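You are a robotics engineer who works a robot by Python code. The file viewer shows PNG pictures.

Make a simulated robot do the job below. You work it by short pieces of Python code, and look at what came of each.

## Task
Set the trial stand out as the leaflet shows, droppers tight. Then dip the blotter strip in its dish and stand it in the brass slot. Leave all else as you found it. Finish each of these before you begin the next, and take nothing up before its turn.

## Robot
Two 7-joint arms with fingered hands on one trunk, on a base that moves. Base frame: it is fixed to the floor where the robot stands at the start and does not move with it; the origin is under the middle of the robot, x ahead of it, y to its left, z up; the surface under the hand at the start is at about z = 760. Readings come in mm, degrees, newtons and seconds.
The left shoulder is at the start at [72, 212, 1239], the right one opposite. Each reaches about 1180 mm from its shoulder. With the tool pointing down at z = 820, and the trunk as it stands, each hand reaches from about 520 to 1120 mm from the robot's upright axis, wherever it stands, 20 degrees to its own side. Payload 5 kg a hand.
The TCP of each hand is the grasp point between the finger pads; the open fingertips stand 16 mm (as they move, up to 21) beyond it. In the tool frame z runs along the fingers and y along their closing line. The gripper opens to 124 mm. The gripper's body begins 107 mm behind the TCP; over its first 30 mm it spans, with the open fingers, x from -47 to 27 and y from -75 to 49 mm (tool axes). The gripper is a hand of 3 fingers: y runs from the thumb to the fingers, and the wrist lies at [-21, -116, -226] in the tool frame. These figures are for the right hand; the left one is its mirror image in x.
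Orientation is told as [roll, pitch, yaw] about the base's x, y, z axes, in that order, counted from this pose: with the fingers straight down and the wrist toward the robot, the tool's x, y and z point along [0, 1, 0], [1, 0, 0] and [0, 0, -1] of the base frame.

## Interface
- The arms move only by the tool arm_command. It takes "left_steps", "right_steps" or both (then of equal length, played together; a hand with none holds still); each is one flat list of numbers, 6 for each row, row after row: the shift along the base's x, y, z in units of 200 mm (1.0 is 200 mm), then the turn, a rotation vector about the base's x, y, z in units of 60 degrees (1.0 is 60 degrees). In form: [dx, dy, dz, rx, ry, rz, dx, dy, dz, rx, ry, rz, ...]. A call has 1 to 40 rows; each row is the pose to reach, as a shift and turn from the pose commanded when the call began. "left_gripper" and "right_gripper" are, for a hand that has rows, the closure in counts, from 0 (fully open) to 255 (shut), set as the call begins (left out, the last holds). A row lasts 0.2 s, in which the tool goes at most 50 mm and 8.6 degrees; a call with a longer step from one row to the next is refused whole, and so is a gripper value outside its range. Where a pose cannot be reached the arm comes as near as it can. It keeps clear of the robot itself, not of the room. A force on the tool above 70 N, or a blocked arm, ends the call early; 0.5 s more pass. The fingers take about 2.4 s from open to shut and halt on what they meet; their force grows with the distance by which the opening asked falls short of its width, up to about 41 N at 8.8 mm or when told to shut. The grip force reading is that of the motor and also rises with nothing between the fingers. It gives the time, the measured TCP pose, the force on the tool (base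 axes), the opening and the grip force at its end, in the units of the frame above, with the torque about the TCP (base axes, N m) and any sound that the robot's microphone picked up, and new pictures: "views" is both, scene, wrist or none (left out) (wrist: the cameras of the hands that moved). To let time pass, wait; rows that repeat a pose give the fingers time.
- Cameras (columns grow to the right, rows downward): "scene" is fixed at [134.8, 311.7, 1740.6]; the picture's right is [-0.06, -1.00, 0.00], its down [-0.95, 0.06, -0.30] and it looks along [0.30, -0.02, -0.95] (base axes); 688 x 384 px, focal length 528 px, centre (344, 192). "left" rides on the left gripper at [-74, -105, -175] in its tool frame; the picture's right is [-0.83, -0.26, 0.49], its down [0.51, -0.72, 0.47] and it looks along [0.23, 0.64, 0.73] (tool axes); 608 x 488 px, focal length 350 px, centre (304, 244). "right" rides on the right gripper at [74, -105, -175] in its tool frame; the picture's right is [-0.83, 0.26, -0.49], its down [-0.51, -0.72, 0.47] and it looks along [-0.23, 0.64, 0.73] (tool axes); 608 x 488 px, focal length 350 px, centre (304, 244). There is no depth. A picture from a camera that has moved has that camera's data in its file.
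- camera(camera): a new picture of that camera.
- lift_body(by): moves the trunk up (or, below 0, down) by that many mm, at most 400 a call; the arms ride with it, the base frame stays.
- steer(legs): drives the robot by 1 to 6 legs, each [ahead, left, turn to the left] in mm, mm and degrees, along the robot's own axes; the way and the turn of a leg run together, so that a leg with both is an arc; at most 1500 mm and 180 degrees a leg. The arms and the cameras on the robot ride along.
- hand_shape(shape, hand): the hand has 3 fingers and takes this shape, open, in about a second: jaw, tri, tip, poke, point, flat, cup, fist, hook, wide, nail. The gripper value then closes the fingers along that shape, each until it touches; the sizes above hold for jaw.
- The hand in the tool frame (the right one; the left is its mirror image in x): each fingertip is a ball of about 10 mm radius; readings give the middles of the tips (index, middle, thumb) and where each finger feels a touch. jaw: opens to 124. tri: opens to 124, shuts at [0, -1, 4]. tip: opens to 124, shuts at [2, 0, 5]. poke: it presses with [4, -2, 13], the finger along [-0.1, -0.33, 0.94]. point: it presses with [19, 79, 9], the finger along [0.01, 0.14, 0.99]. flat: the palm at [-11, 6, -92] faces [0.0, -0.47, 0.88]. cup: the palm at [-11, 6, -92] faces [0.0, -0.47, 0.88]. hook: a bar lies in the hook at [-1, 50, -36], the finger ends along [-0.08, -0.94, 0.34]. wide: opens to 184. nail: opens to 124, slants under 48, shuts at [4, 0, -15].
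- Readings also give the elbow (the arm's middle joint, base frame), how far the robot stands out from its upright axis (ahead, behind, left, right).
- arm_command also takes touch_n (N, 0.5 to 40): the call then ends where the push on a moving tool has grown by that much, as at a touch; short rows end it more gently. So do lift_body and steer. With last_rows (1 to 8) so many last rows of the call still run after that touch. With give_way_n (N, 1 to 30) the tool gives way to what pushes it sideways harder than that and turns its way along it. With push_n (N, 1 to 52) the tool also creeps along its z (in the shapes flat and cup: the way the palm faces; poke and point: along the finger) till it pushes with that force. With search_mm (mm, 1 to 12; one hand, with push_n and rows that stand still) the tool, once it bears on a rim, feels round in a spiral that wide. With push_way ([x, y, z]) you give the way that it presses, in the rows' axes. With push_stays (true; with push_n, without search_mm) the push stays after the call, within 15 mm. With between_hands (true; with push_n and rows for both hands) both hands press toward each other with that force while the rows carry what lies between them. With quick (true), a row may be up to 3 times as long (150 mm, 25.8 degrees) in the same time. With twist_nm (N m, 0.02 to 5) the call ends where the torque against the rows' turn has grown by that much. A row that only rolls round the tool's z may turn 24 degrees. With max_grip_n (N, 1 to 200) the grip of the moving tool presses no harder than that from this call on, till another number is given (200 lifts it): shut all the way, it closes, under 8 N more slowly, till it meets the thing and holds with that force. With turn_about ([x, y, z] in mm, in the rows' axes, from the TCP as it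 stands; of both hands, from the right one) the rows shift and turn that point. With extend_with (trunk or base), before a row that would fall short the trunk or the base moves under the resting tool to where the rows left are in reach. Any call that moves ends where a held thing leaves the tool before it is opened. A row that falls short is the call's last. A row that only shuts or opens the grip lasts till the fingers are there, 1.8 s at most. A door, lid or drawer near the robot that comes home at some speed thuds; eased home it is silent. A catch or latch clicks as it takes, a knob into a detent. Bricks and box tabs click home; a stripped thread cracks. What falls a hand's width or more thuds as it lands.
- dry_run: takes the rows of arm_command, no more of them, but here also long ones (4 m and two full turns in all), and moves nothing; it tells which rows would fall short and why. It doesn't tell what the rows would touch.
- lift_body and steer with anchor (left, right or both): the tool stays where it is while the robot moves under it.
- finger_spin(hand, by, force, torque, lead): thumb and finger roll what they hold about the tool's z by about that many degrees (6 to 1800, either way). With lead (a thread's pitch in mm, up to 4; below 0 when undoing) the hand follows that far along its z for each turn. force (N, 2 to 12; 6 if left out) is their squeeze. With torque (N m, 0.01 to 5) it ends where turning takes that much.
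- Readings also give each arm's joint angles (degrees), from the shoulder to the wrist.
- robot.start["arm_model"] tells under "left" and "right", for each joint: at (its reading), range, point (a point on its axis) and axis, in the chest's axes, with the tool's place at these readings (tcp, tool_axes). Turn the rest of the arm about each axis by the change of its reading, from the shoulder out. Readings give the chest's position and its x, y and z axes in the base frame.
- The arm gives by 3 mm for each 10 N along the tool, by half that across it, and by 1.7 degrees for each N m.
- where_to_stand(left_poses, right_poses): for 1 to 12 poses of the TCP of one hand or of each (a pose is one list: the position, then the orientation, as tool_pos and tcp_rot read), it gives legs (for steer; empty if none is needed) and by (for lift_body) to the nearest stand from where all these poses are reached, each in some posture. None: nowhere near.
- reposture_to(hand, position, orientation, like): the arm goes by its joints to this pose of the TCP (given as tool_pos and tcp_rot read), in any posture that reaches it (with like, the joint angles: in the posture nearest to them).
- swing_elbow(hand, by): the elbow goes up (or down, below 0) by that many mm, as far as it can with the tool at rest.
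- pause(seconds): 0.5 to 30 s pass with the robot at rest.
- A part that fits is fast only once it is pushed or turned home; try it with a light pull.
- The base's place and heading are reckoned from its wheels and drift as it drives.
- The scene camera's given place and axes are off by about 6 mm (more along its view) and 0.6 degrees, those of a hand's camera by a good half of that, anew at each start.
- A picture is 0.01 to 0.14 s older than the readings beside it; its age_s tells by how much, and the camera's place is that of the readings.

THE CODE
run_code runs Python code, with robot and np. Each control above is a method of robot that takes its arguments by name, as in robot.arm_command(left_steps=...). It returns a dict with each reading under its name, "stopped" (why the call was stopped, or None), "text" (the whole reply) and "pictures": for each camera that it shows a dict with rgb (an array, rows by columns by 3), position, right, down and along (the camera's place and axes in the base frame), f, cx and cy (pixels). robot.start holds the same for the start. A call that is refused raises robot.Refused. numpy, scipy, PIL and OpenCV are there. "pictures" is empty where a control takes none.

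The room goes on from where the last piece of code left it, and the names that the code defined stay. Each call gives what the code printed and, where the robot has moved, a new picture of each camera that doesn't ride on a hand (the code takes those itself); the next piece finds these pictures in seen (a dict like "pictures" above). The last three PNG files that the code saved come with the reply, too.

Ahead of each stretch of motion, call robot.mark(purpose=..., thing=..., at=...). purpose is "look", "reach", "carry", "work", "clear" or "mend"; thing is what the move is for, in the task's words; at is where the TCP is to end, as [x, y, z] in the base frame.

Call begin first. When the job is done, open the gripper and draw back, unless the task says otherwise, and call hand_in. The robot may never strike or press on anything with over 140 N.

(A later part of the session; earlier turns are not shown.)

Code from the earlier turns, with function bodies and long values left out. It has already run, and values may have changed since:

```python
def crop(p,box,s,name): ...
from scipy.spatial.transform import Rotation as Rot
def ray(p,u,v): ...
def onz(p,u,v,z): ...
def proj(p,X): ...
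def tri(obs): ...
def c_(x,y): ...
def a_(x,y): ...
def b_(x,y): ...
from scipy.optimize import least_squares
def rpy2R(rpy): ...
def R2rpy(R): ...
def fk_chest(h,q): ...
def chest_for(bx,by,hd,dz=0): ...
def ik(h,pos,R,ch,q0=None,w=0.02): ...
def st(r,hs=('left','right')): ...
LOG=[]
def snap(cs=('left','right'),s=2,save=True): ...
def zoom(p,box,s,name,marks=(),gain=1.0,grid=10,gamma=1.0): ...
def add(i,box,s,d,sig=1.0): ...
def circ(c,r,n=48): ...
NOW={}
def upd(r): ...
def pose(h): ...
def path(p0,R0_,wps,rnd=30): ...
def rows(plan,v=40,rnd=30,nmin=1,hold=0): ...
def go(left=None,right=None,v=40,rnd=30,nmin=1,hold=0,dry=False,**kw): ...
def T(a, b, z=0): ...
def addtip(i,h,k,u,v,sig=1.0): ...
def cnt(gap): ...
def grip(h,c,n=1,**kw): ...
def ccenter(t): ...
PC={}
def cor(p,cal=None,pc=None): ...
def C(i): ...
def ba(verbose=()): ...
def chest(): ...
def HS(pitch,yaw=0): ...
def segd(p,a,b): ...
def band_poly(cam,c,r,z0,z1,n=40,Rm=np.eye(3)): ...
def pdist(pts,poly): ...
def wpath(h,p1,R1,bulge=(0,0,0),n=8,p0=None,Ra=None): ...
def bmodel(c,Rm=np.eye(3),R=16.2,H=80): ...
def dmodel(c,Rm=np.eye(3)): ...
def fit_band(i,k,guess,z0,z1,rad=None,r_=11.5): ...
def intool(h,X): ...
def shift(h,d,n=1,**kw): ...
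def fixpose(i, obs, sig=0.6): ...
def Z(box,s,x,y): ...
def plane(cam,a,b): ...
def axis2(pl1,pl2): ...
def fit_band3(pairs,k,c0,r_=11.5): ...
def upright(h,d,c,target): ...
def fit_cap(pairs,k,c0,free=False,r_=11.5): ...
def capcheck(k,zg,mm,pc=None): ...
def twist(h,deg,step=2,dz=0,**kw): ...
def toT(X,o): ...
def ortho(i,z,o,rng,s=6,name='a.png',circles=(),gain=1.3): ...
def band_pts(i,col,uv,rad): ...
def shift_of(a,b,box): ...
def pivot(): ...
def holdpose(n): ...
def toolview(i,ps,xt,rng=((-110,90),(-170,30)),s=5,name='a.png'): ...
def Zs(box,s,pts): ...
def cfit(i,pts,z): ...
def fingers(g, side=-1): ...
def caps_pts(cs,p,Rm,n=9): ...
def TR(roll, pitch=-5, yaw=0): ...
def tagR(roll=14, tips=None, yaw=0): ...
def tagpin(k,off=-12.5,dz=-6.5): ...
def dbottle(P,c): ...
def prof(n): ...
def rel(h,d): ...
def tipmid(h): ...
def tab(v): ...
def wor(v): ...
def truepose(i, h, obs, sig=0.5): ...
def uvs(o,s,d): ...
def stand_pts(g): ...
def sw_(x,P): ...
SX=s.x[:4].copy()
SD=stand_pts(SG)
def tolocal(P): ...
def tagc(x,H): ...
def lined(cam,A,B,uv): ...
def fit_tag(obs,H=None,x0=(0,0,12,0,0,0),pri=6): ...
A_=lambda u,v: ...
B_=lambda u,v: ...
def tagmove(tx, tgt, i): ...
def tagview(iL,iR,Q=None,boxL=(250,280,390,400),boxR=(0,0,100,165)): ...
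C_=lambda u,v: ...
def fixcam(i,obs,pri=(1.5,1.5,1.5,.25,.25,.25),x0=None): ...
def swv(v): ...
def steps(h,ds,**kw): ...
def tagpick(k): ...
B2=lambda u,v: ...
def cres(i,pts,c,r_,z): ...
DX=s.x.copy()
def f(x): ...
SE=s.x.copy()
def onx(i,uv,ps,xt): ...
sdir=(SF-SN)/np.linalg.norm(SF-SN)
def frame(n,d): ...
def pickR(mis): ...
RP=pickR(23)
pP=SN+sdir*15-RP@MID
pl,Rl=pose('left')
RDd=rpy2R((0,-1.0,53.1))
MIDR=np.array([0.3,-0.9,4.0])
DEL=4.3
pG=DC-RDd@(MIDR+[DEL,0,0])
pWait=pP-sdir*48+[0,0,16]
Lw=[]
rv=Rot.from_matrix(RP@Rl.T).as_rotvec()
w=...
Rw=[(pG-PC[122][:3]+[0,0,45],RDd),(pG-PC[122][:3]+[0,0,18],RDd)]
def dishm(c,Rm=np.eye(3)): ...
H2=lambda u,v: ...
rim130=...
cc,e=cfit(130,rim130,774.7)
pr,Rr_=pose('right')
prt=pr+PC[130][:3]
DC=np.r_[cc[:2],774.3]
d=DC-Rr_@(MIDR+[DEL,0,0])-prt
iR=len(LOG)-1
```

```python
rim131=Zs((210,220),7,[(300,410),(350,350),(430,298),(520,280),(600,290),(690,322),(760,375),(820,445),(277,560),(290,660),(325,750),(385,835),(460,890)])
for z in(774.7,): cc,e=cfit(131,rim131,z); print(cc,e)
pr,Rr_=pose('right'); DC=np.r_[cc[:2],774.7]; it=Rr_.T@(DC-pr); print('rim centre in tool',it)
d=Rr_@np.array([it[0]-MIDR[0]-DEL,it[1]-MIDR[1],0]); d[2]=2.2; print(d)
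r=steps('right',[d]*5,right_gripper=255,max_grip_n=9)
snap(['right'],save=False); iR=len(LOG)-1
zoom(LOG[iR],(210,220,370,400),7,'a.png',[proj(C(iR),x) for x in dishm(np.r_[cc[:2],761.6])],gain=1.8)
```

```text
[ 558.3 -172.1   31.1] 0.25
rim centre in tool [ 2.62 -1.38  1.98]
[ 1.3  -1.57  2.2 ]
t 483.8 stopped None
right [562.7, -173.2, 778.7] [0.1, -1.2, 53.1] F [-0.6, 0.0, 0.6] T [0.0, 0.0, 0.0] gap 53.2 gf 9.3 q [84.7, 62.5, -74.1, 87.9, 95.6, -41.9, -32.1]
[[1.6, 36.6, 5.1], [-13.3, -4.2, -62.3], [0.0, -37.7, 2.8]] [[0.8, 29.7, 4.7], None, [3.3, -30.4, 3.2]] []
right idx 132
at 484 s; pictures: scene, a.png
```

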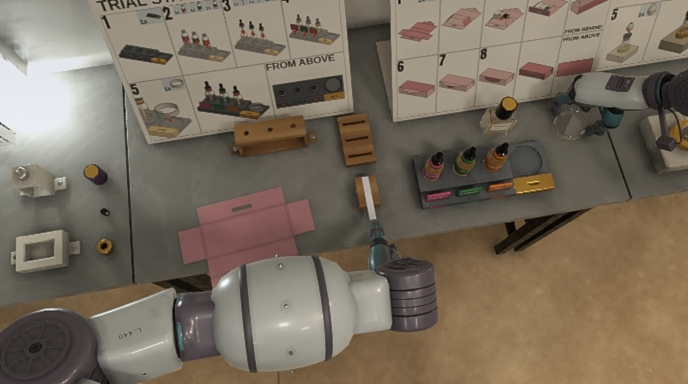

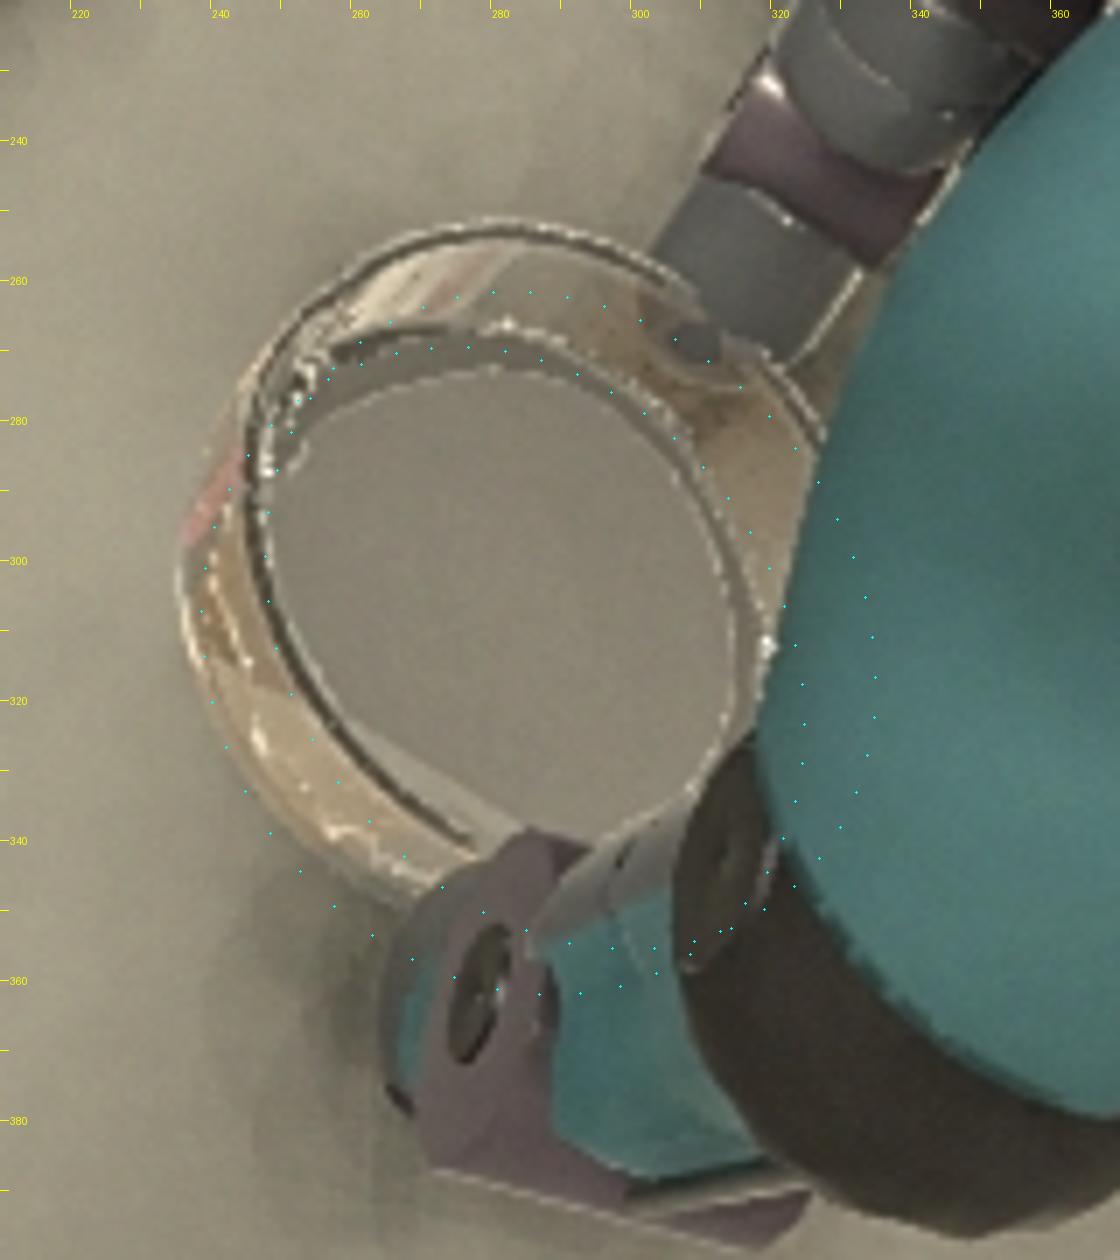

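```python
rim132=Zs((210,220),7,[(255,420),(290,335),(350,275),(420,242),(500,229),(580,240),(660,276),(780,372),(818,425),(251,500),(265,590),(300,680),(350,752),(410,808),(468,843)])
def fit_dish(i,rim,bot=None,x0=None,R0=30.4,ps=None):
    cam=C(i)
    def inpl(uv,c,Rq):
        d=cam['right']*(uv[0]-cam['cx'])/cam['f']+cam['down']*(uv[1]-cam['cy'])/cam['f']+cam['along']; n=Rq[:,2]
        return np.linalg.norm(cam['position']+d*((c-cam['position'])@n)/(d@n)-c)
    def f(x):
        Rq=Rot.from_rotvec(np.radians([x[3],x[4],0])).as_matrix()
        res=[(inpl(uv,x[:3],Rq)-R0)/.25 for uv in rim]
        if bot is not None: res+=[(inpl(uv,x[:3]-13.1*Rq[:,2],Rq)-30.9)/.4 for uv in bot]
        return np.r_[res,x[3:]/8,(x[2]-x0[2])/2]
    s=least_squares(f,np.r_[x0,0,0],loss='soft_l1'); print('rim centre',s.x[:3],'tilt',s.x[3:],'sd',np.sqrt(np.diag(np.linalg.inv(s.jac.T@s.jac))),'rms',np.std(s.fun)); 
    p,Rm=ps or pose('right'); print(' in tool',Rm.T@(s.x[:3]-p-(PC[i][:3] if i in PC else 0))); return s.x
fit_dish(130,rim130,x0=[556,-174,774.7],ps=(np.array([559.7,-177.9,797.3]),rpy2R((0.1,-1.2,53.1))))
fit_dish(131,rim131,x0=[556,-174,774.7],ps=(np.array([561.2,-172.6,776.7]),rpy2R((0.1,-1.1,53.1))))
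dx=fit_dish(132,rim132,x0=[556,-174,774.7])
print(cfit(132,rim132,774.7))
r=robot.pause(seconds=1); upd(r); st(r,('right',)); print(r['right_fingertips'],r.get('right_touch'))
snap(['right','scene']); iR=len(LOG)-2
zoom(LOG[iR],(210,220,370,400),7,'a.png',gain=1.8)
```

```text
rim centre [ 556.6  -173.6   774.74] tilt [-0.6   0.05] sd [0.72 0.51 1.29 0.71 0.76] rms 0.7197003027517456
 in tool [ 5.22  2.58 22.84]
rim centre [ 557.72 -171.78  774.94] tilt [ 0.67 -1.54] sd [0.98 0.69 1.72 1.05 0.85] rms 0.8672809719806972
 in tool [ 3.27 -1.47  1.73]
rim centre [ 557.09 -167.21  778.  ] tilt [-0.7 -1.3] sd [1.28 0.93 2.24 0.91 0.97] rms 0.7027693480169783
 in tool [8.08 1.41 0.74]
(array([ 559.4, -166.4,   31.2]), 0.22)
t 487.4 stopped None
right [562.6, -173.2, 778.8] [0.1, -1.2, 53.1] F [0.4, 0.3, -0.1] T [-0.02, 0.04, -0.04] gap 51.7 gf 8.9 q [84.7, 62.5, -74.1, 87.8, 95.6, -42.0, -32.1]
[[0.2, 35.6, 4.3], [-13.2, -1.4, -70.4], [0.3, -37.5, 3.9]] [[1.0, 29.1, 4.5], None, [3.0, -30.0, 2.6]]
right idx 133
scene idx 134
at 488 s; pictures: scene, right.png, scene.png, a.png
```

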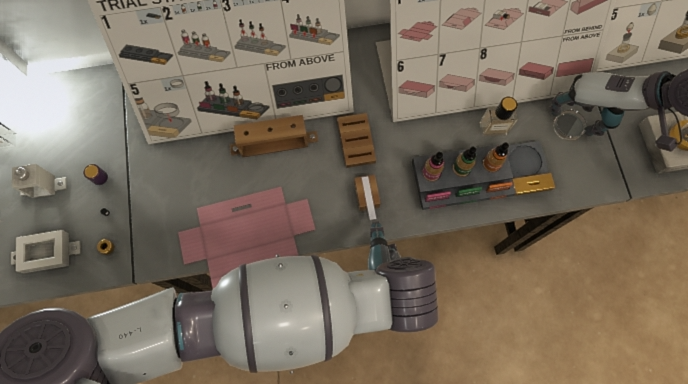

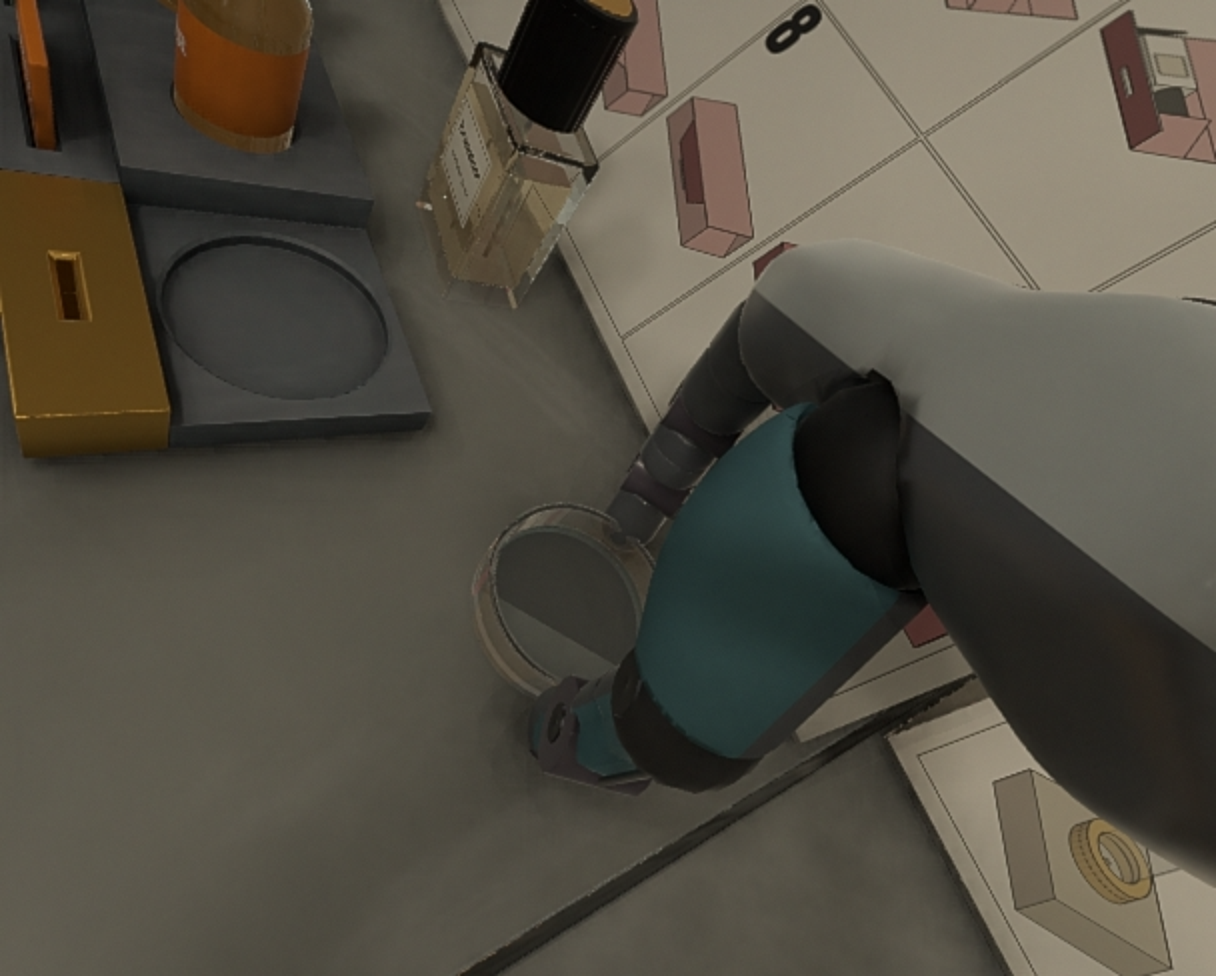

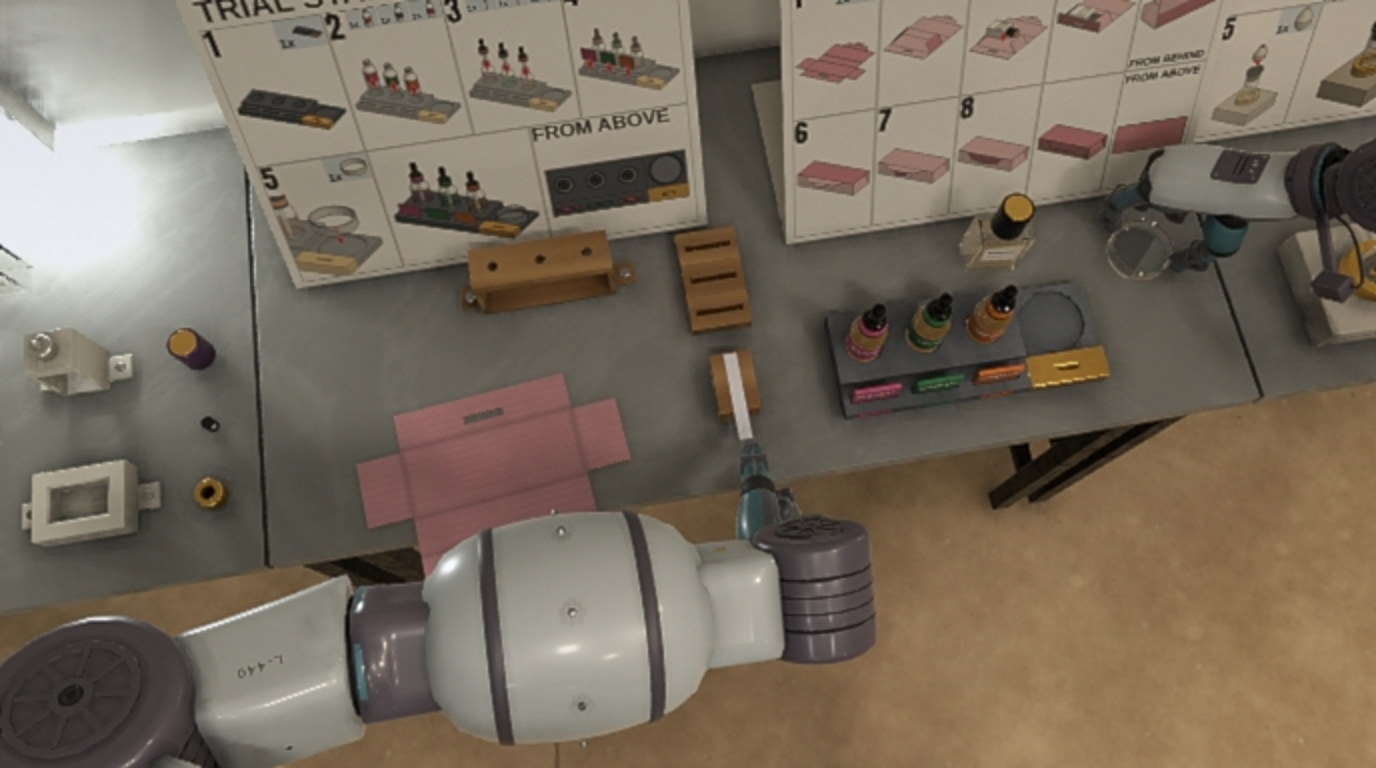

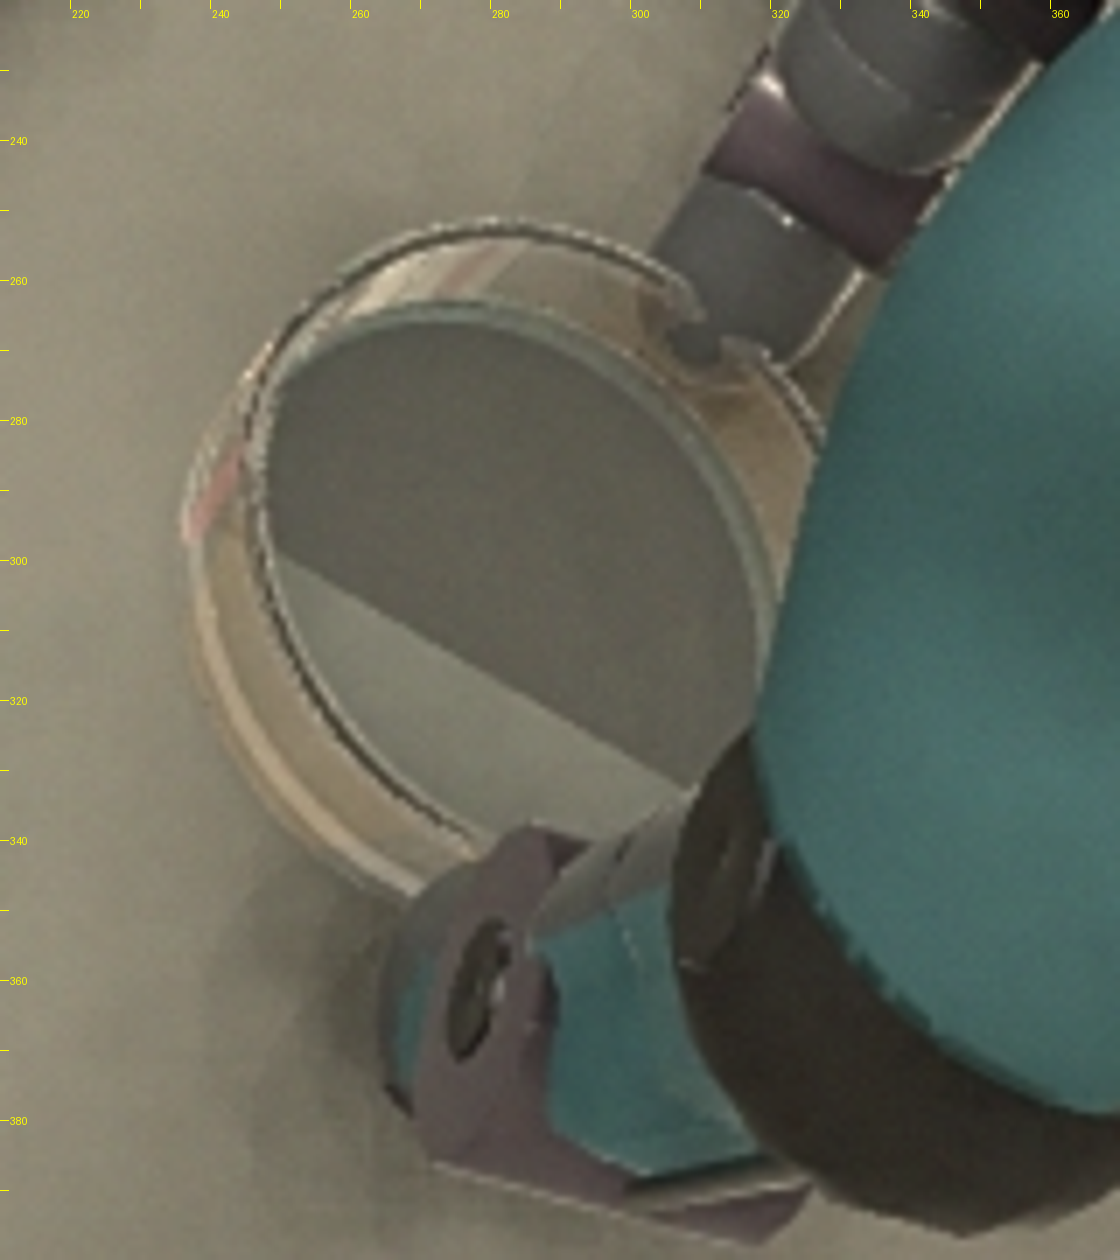

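```python
seatc=np.r_[SE[:2],SE[6]]
robot.mark(purpose='carry',thing='glass dish',at=[float(seatc[0]+6.5),float(seatc[1]-4.5),787.0])
r=steps('right',[(0,0,0.5),(0,0,2),(0,0,4.5),(0,0,7)],right_gripper=255,max_grip_n=13)
snap(['right'],save=False); iR=len(LOG)-1
zoom(LOG[iR],(210,220,370,400),7,'a.png',[rim132],gain=1.8)
```

```text
t 489.9 stopped None
right [564.0, -173.6, 785.6] [0.1, -1.2, 53.1] F [-0.3, 0.2, -1.0] T [0.03, 0.0, 0.01] gap 51.7 gf 13.8 q [85.0, 62.9, -73.8, 88.3, 95.6, -42.5, -31.8]
[[-0.7, 35.3, 5.2], [-13.2, -1.4, -70.4], [0.3, -37.5, 3.9]] [[1.1, 27.4, 5.1], None, [2.2, -29.8, 2.9]] []
right idx 135
at 490 s; pictures: scene, a.png
```

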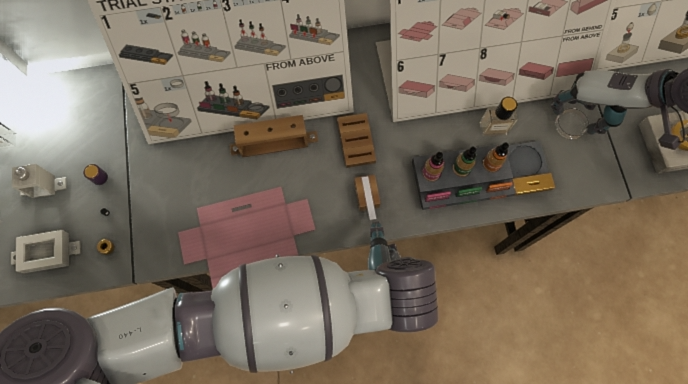

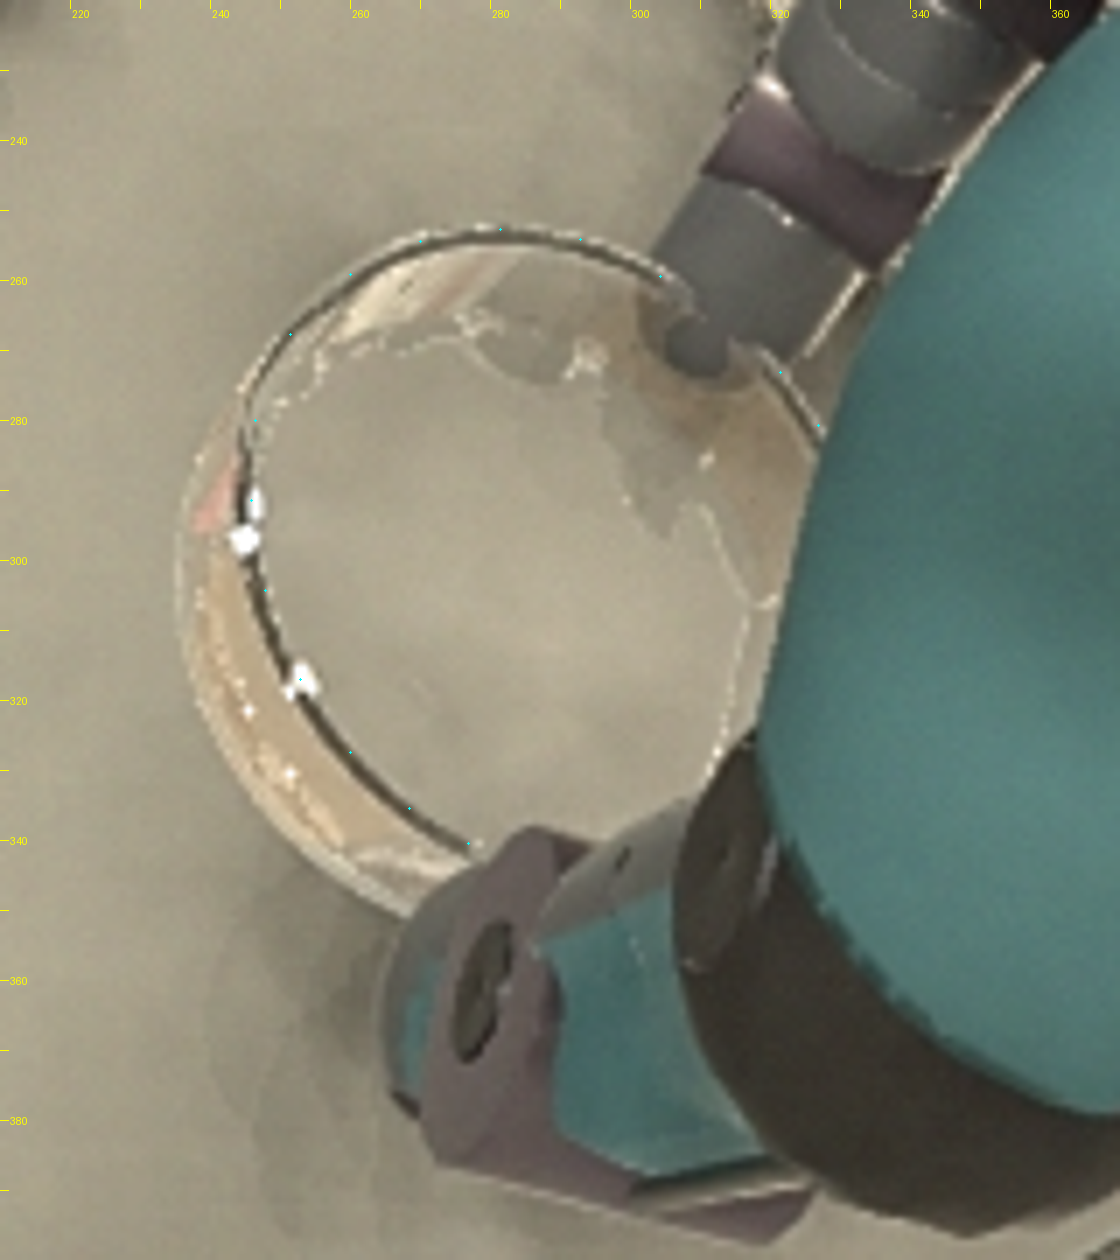

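```python
pr,Rr_=pose('right'); DIN=np.array([8.5,0.5,0])
hv=np.r_[SE[:2],0]-Rr_@DIN; hv[2]=797.5; hv[:2]+=[1.0,0.3]; print(hv)
Rw=[(pr+[-4,2,17],Rr_),(np.array([512,-135,803.]),Rr_),(hv+[1,-4,4],Rr_),(hv,Rr_)]
r=go(right=Rw,v=11,rnd=30); print(NOW['right_fingertips'],r.get('right_touch'))
snap(['right','left'],save=True); iR=len(LOG)-2
def seatm(): return [circ((SE[0],SE[1],SE[3]),SE[2]),circ((SE[0],SE[1],SE[6]),SE[4])]
zoom(LOG[iR],(150,180,350,420),5,'a.png',[rim132]+[proj(C(iR),sw_(SX,v)) for v in SD.values()],gain=2.0)
```

```text
[492.13 -71.85 797.5 ]
t 496.3 stopped None
right [492.9, -72.2, 797.6] [0.1, -1.2, 53.1] F [0.3, -0.7, -0.3] T [0.01, 0.04, 0.01] gap 51.6 gf 12.8 q [85.3, 63.2, -76.4, 104.7, 77.1, -41.0, -7.4]
  > right_touch: [[1.5, 29.6, 4.8], -, [3.3, -30.3, 3.2]]
[[-0.1, 36.3, 5.0], [-13.2, -1.4, -70.4], [-0.1, -36.4, 2.7]] [[1.5, 29.6, 4.8], None, [3.3, -30.3, 3.2]]
right idx 136
left idx 137
at 497 s; pictures: scene, right.png, left.png, a.png
```

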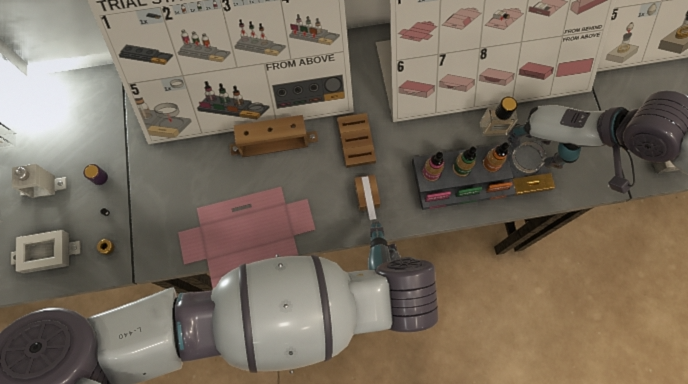

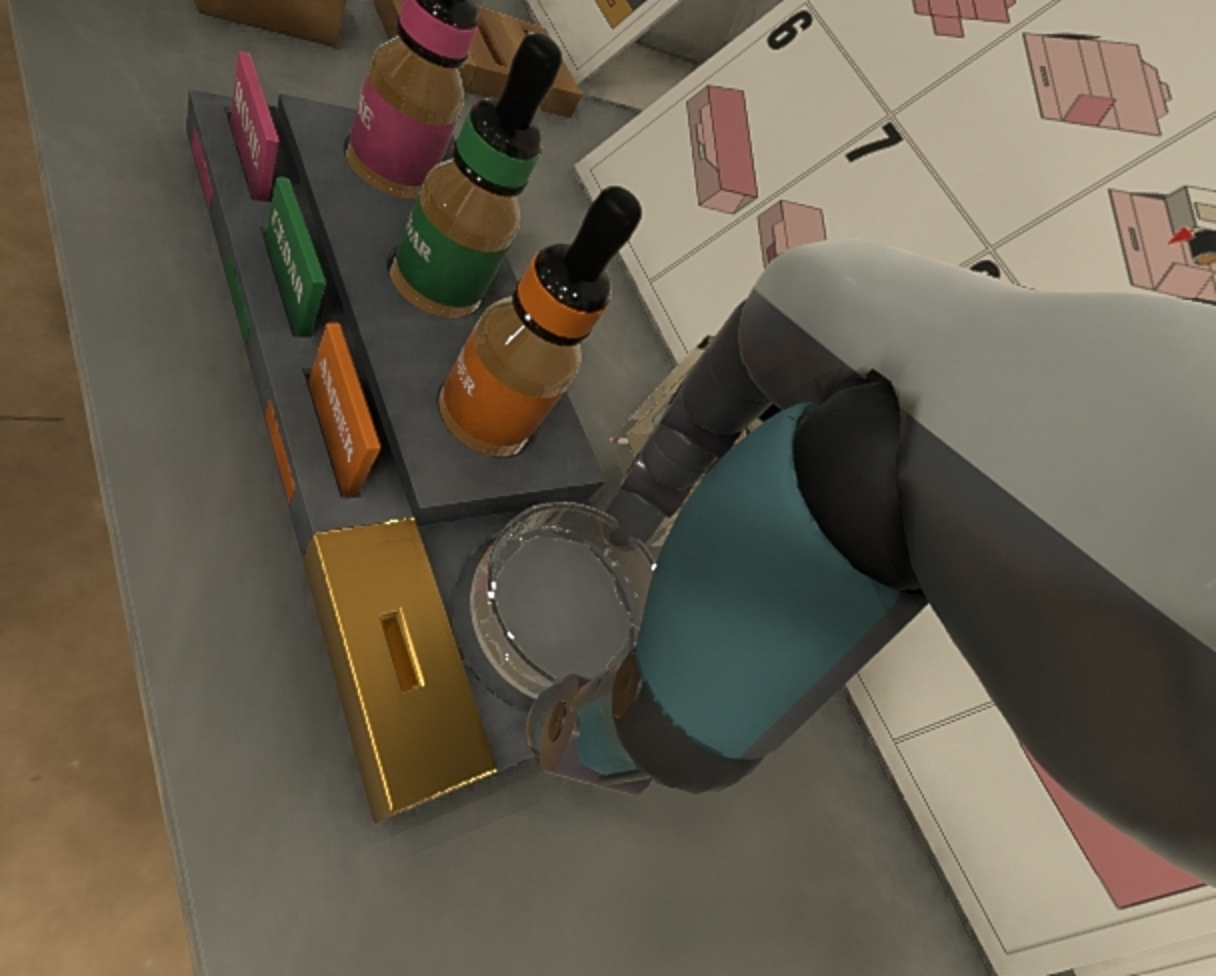

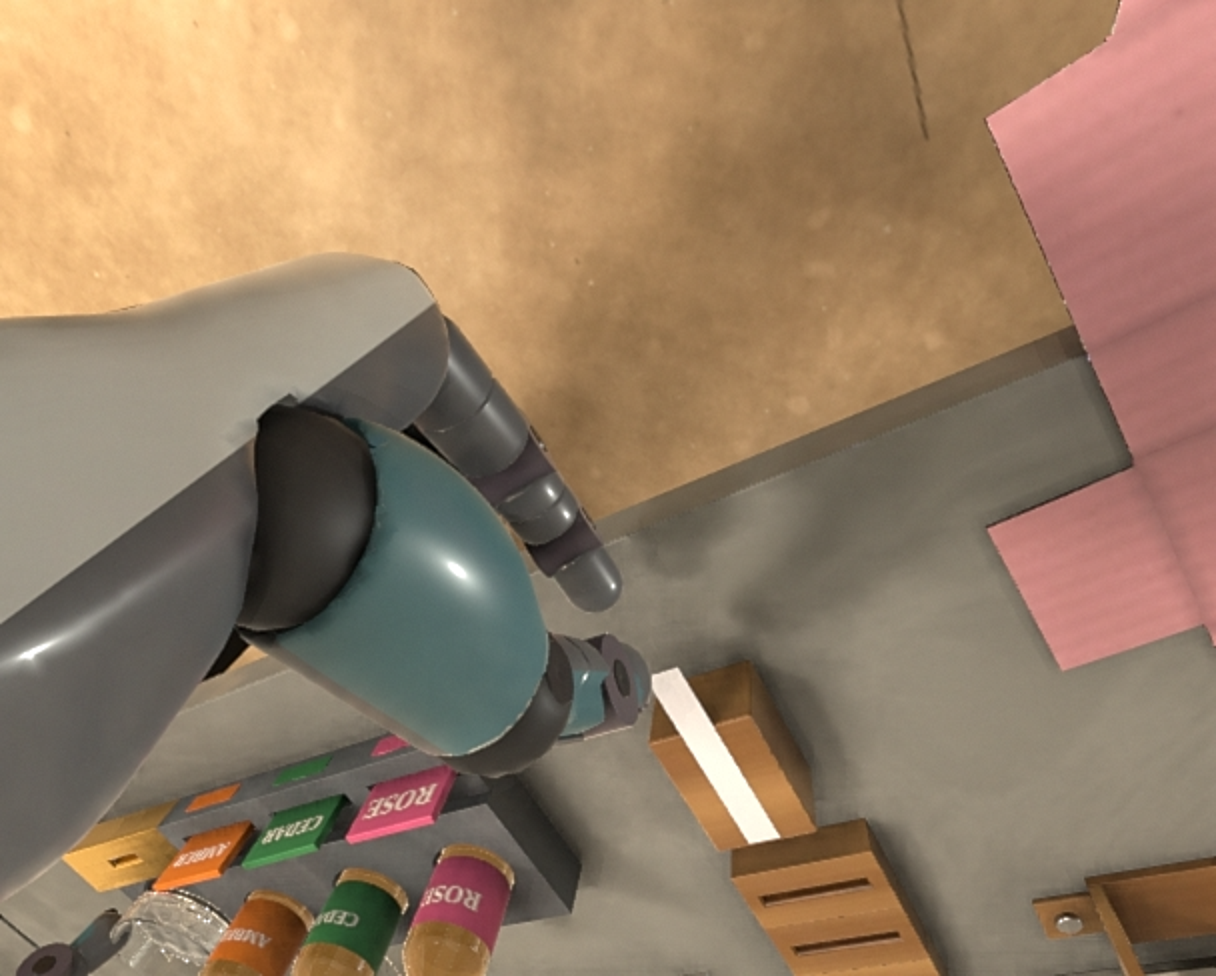

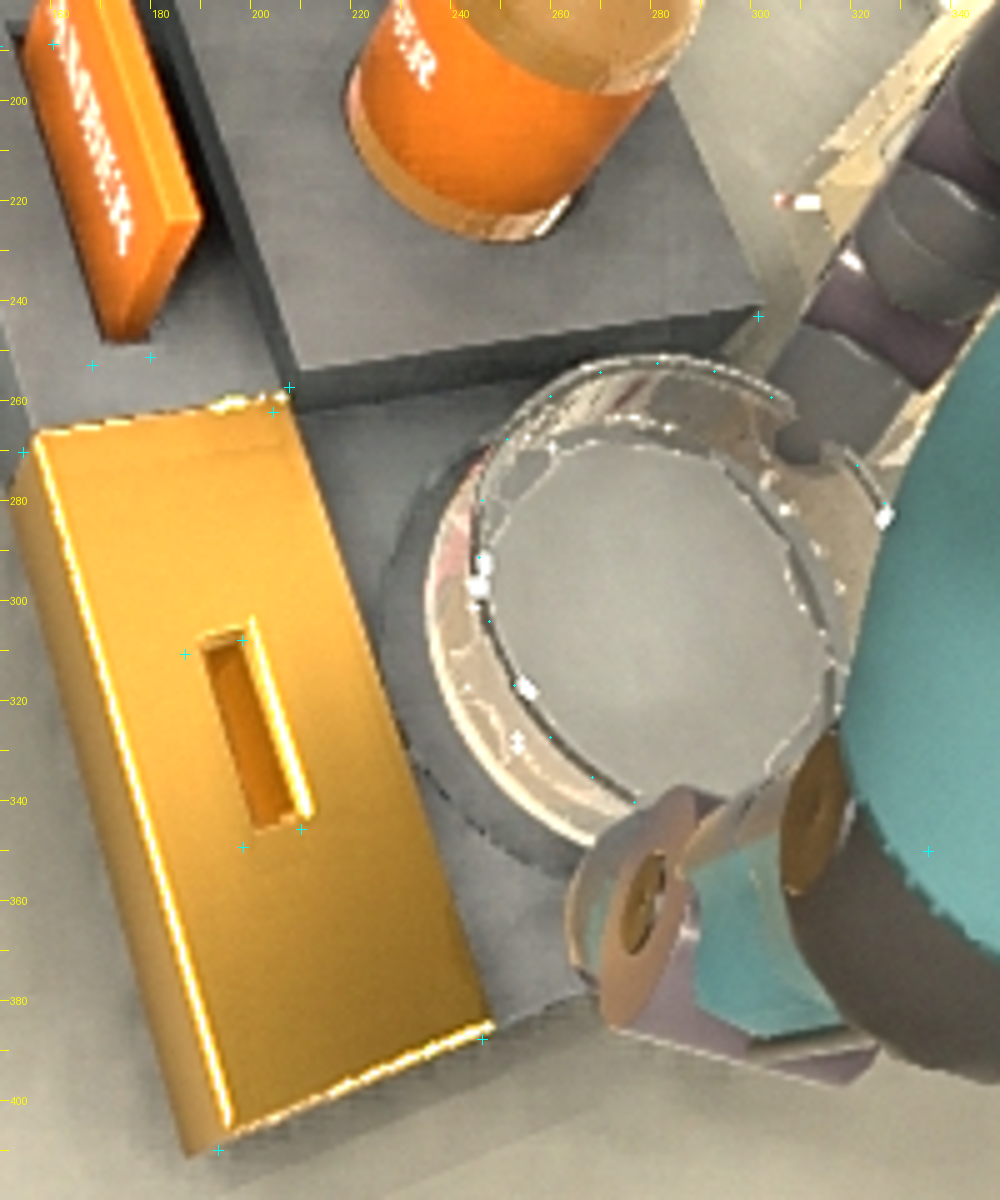

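```python
E_=lambda u,v:Zs((150,180),5,[(u,v)])[0]
fixcam(136,dict(bFL=E_(34,432),bBL=E_(290,394),bBR=E_(494,1027),bFR=E_(229,1134),qFL=E_(196,637),qBL=E_(254,616),qBR=E_(315,815),qFR=E_(254,833),uBR=E_(762,304),uFR=E_(300,372),s3FR=E_(102,346)))
fixcam(133,dict(bBL=H2(120,183),bFR=H2(16,417),bBR=H2(171,409),pBR=H2(431,412),uBR=H2(374,201),qFL=H2(48,250),qBR=H2(91,321)))
zoom(LOG[136],(215,240,340,365),9,'a.png',[proj(C(136),x) for x in seatm()],gain=2.0)
rim133=rim132+[0.1,-0.1]
bot133=Zs((210,220),7,[(186,560),(190,620),(212,705),(250,780),(300,838),(360,880),(405,900)])
print(cfit(133,rim133,774.7),cfit(133,bot133,761.6),cfit(133,rim133,776),cfit(133,rim133,777.5))
zoom(LOG[137],(0,420,150,488),7,'b.png',[proj(C(137),sw_(SX,v)) for v in SD.values()],gain=1.3)
```

```text
136 [-0.64 -0.77 -2.52 -0.06 -0.22  0.12] [-0.   0.3 -1.2  0.4 -0.1 -0.4  0.2  0.2  0.1  0.  -0.2  1.6 -0.6 -0.3  0.1 -0.4  1.4 -0.1  0.2 -0.4  0.2  0.2]
133 [ 0.64 -1.78 -0.52 -0.05 -0.64  0.04] [-0.3  0.3 -0.2 -0.2 -0.5  0.7  0.1 -0.5  0.2 -0.2  0.1  0.2  1.  -0.1]
(array([ 560. , -168.5,   31.4]), 0.26) (array([ 554.7, -170.3,   27.3]), 0.12) (array([ 559.1, -168.9,   31.1]), 0.26) (array([ 558.1, -169.4,   30.9]), 0.26)
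at 497 s; pictures: a.png, b.png
```

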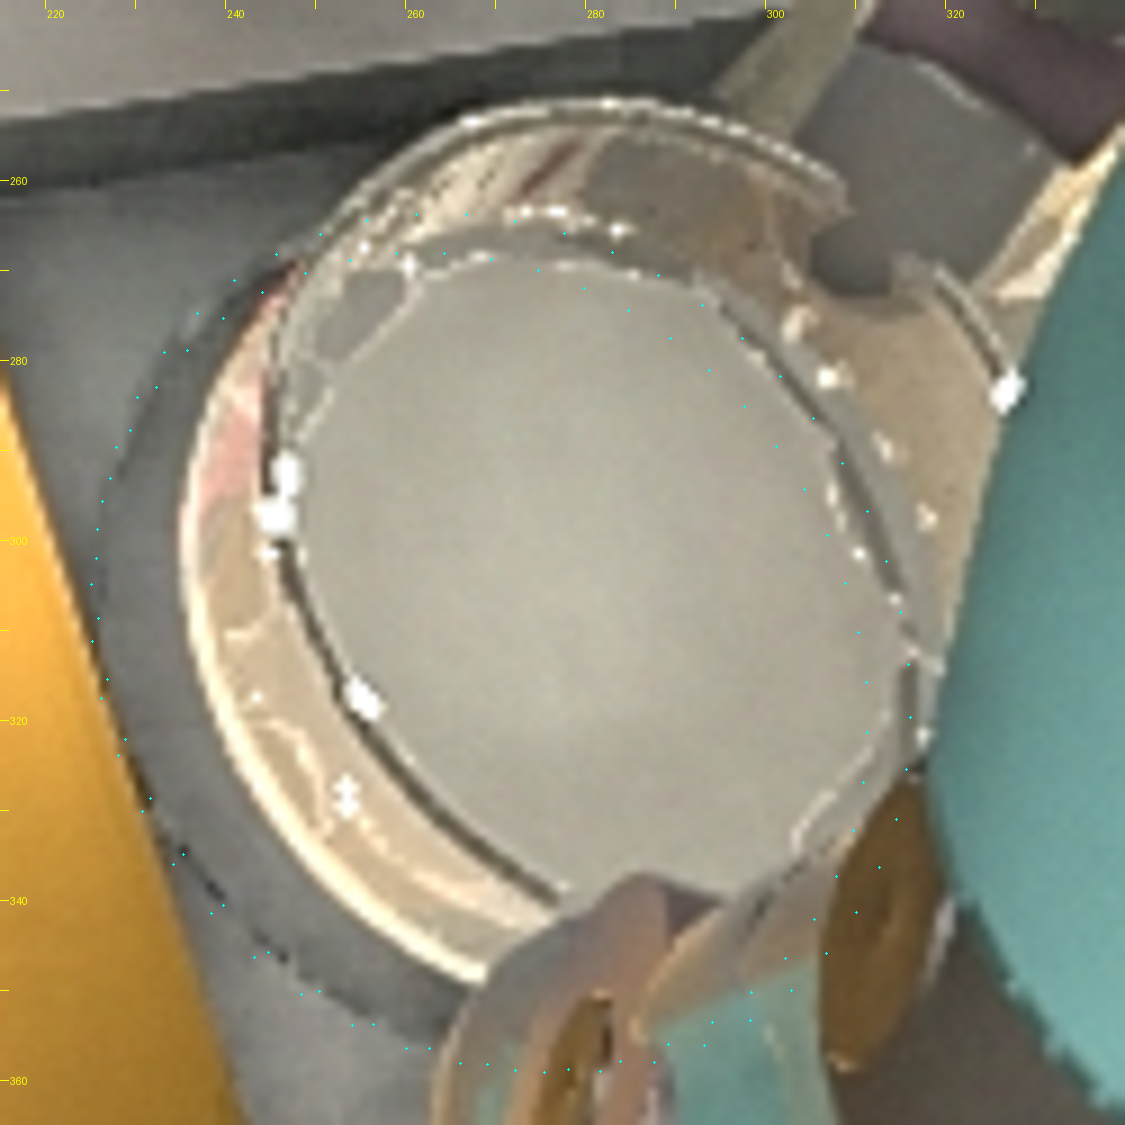

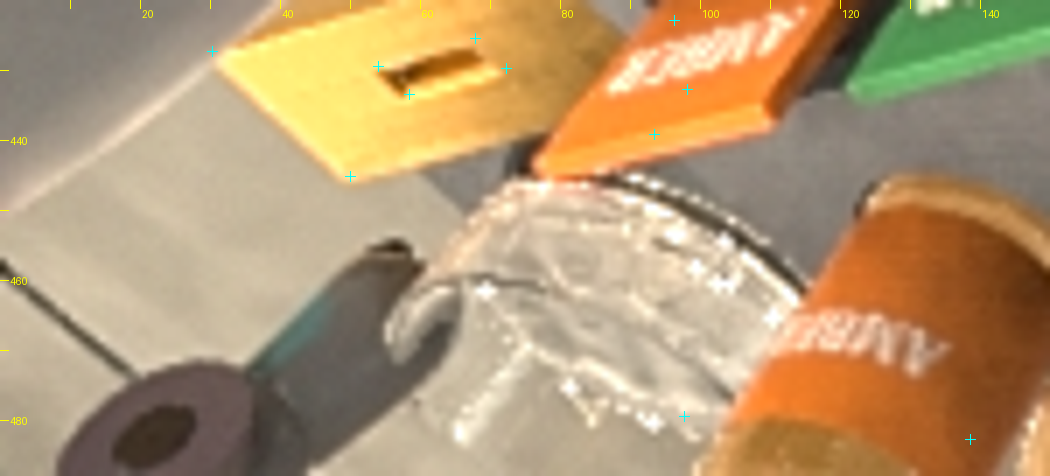

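```python
snap(['right','left'],save=False)
zoom(LOG[139],(25,405,125,488),11,'a.png',gain=1.2)
zoom(LOG[138],(215,240,340,365),9,'b.png',gain=2.0)
zoom(LOG[139],(60,360,300,488),5,'c.png',[proj(C(139),sw_(SX,v)) for v in SD.values()],gain=1.3)
```

```text
right idx 138
left idx 139
at 500 s; pictures: a.png, b.png, c.png
```

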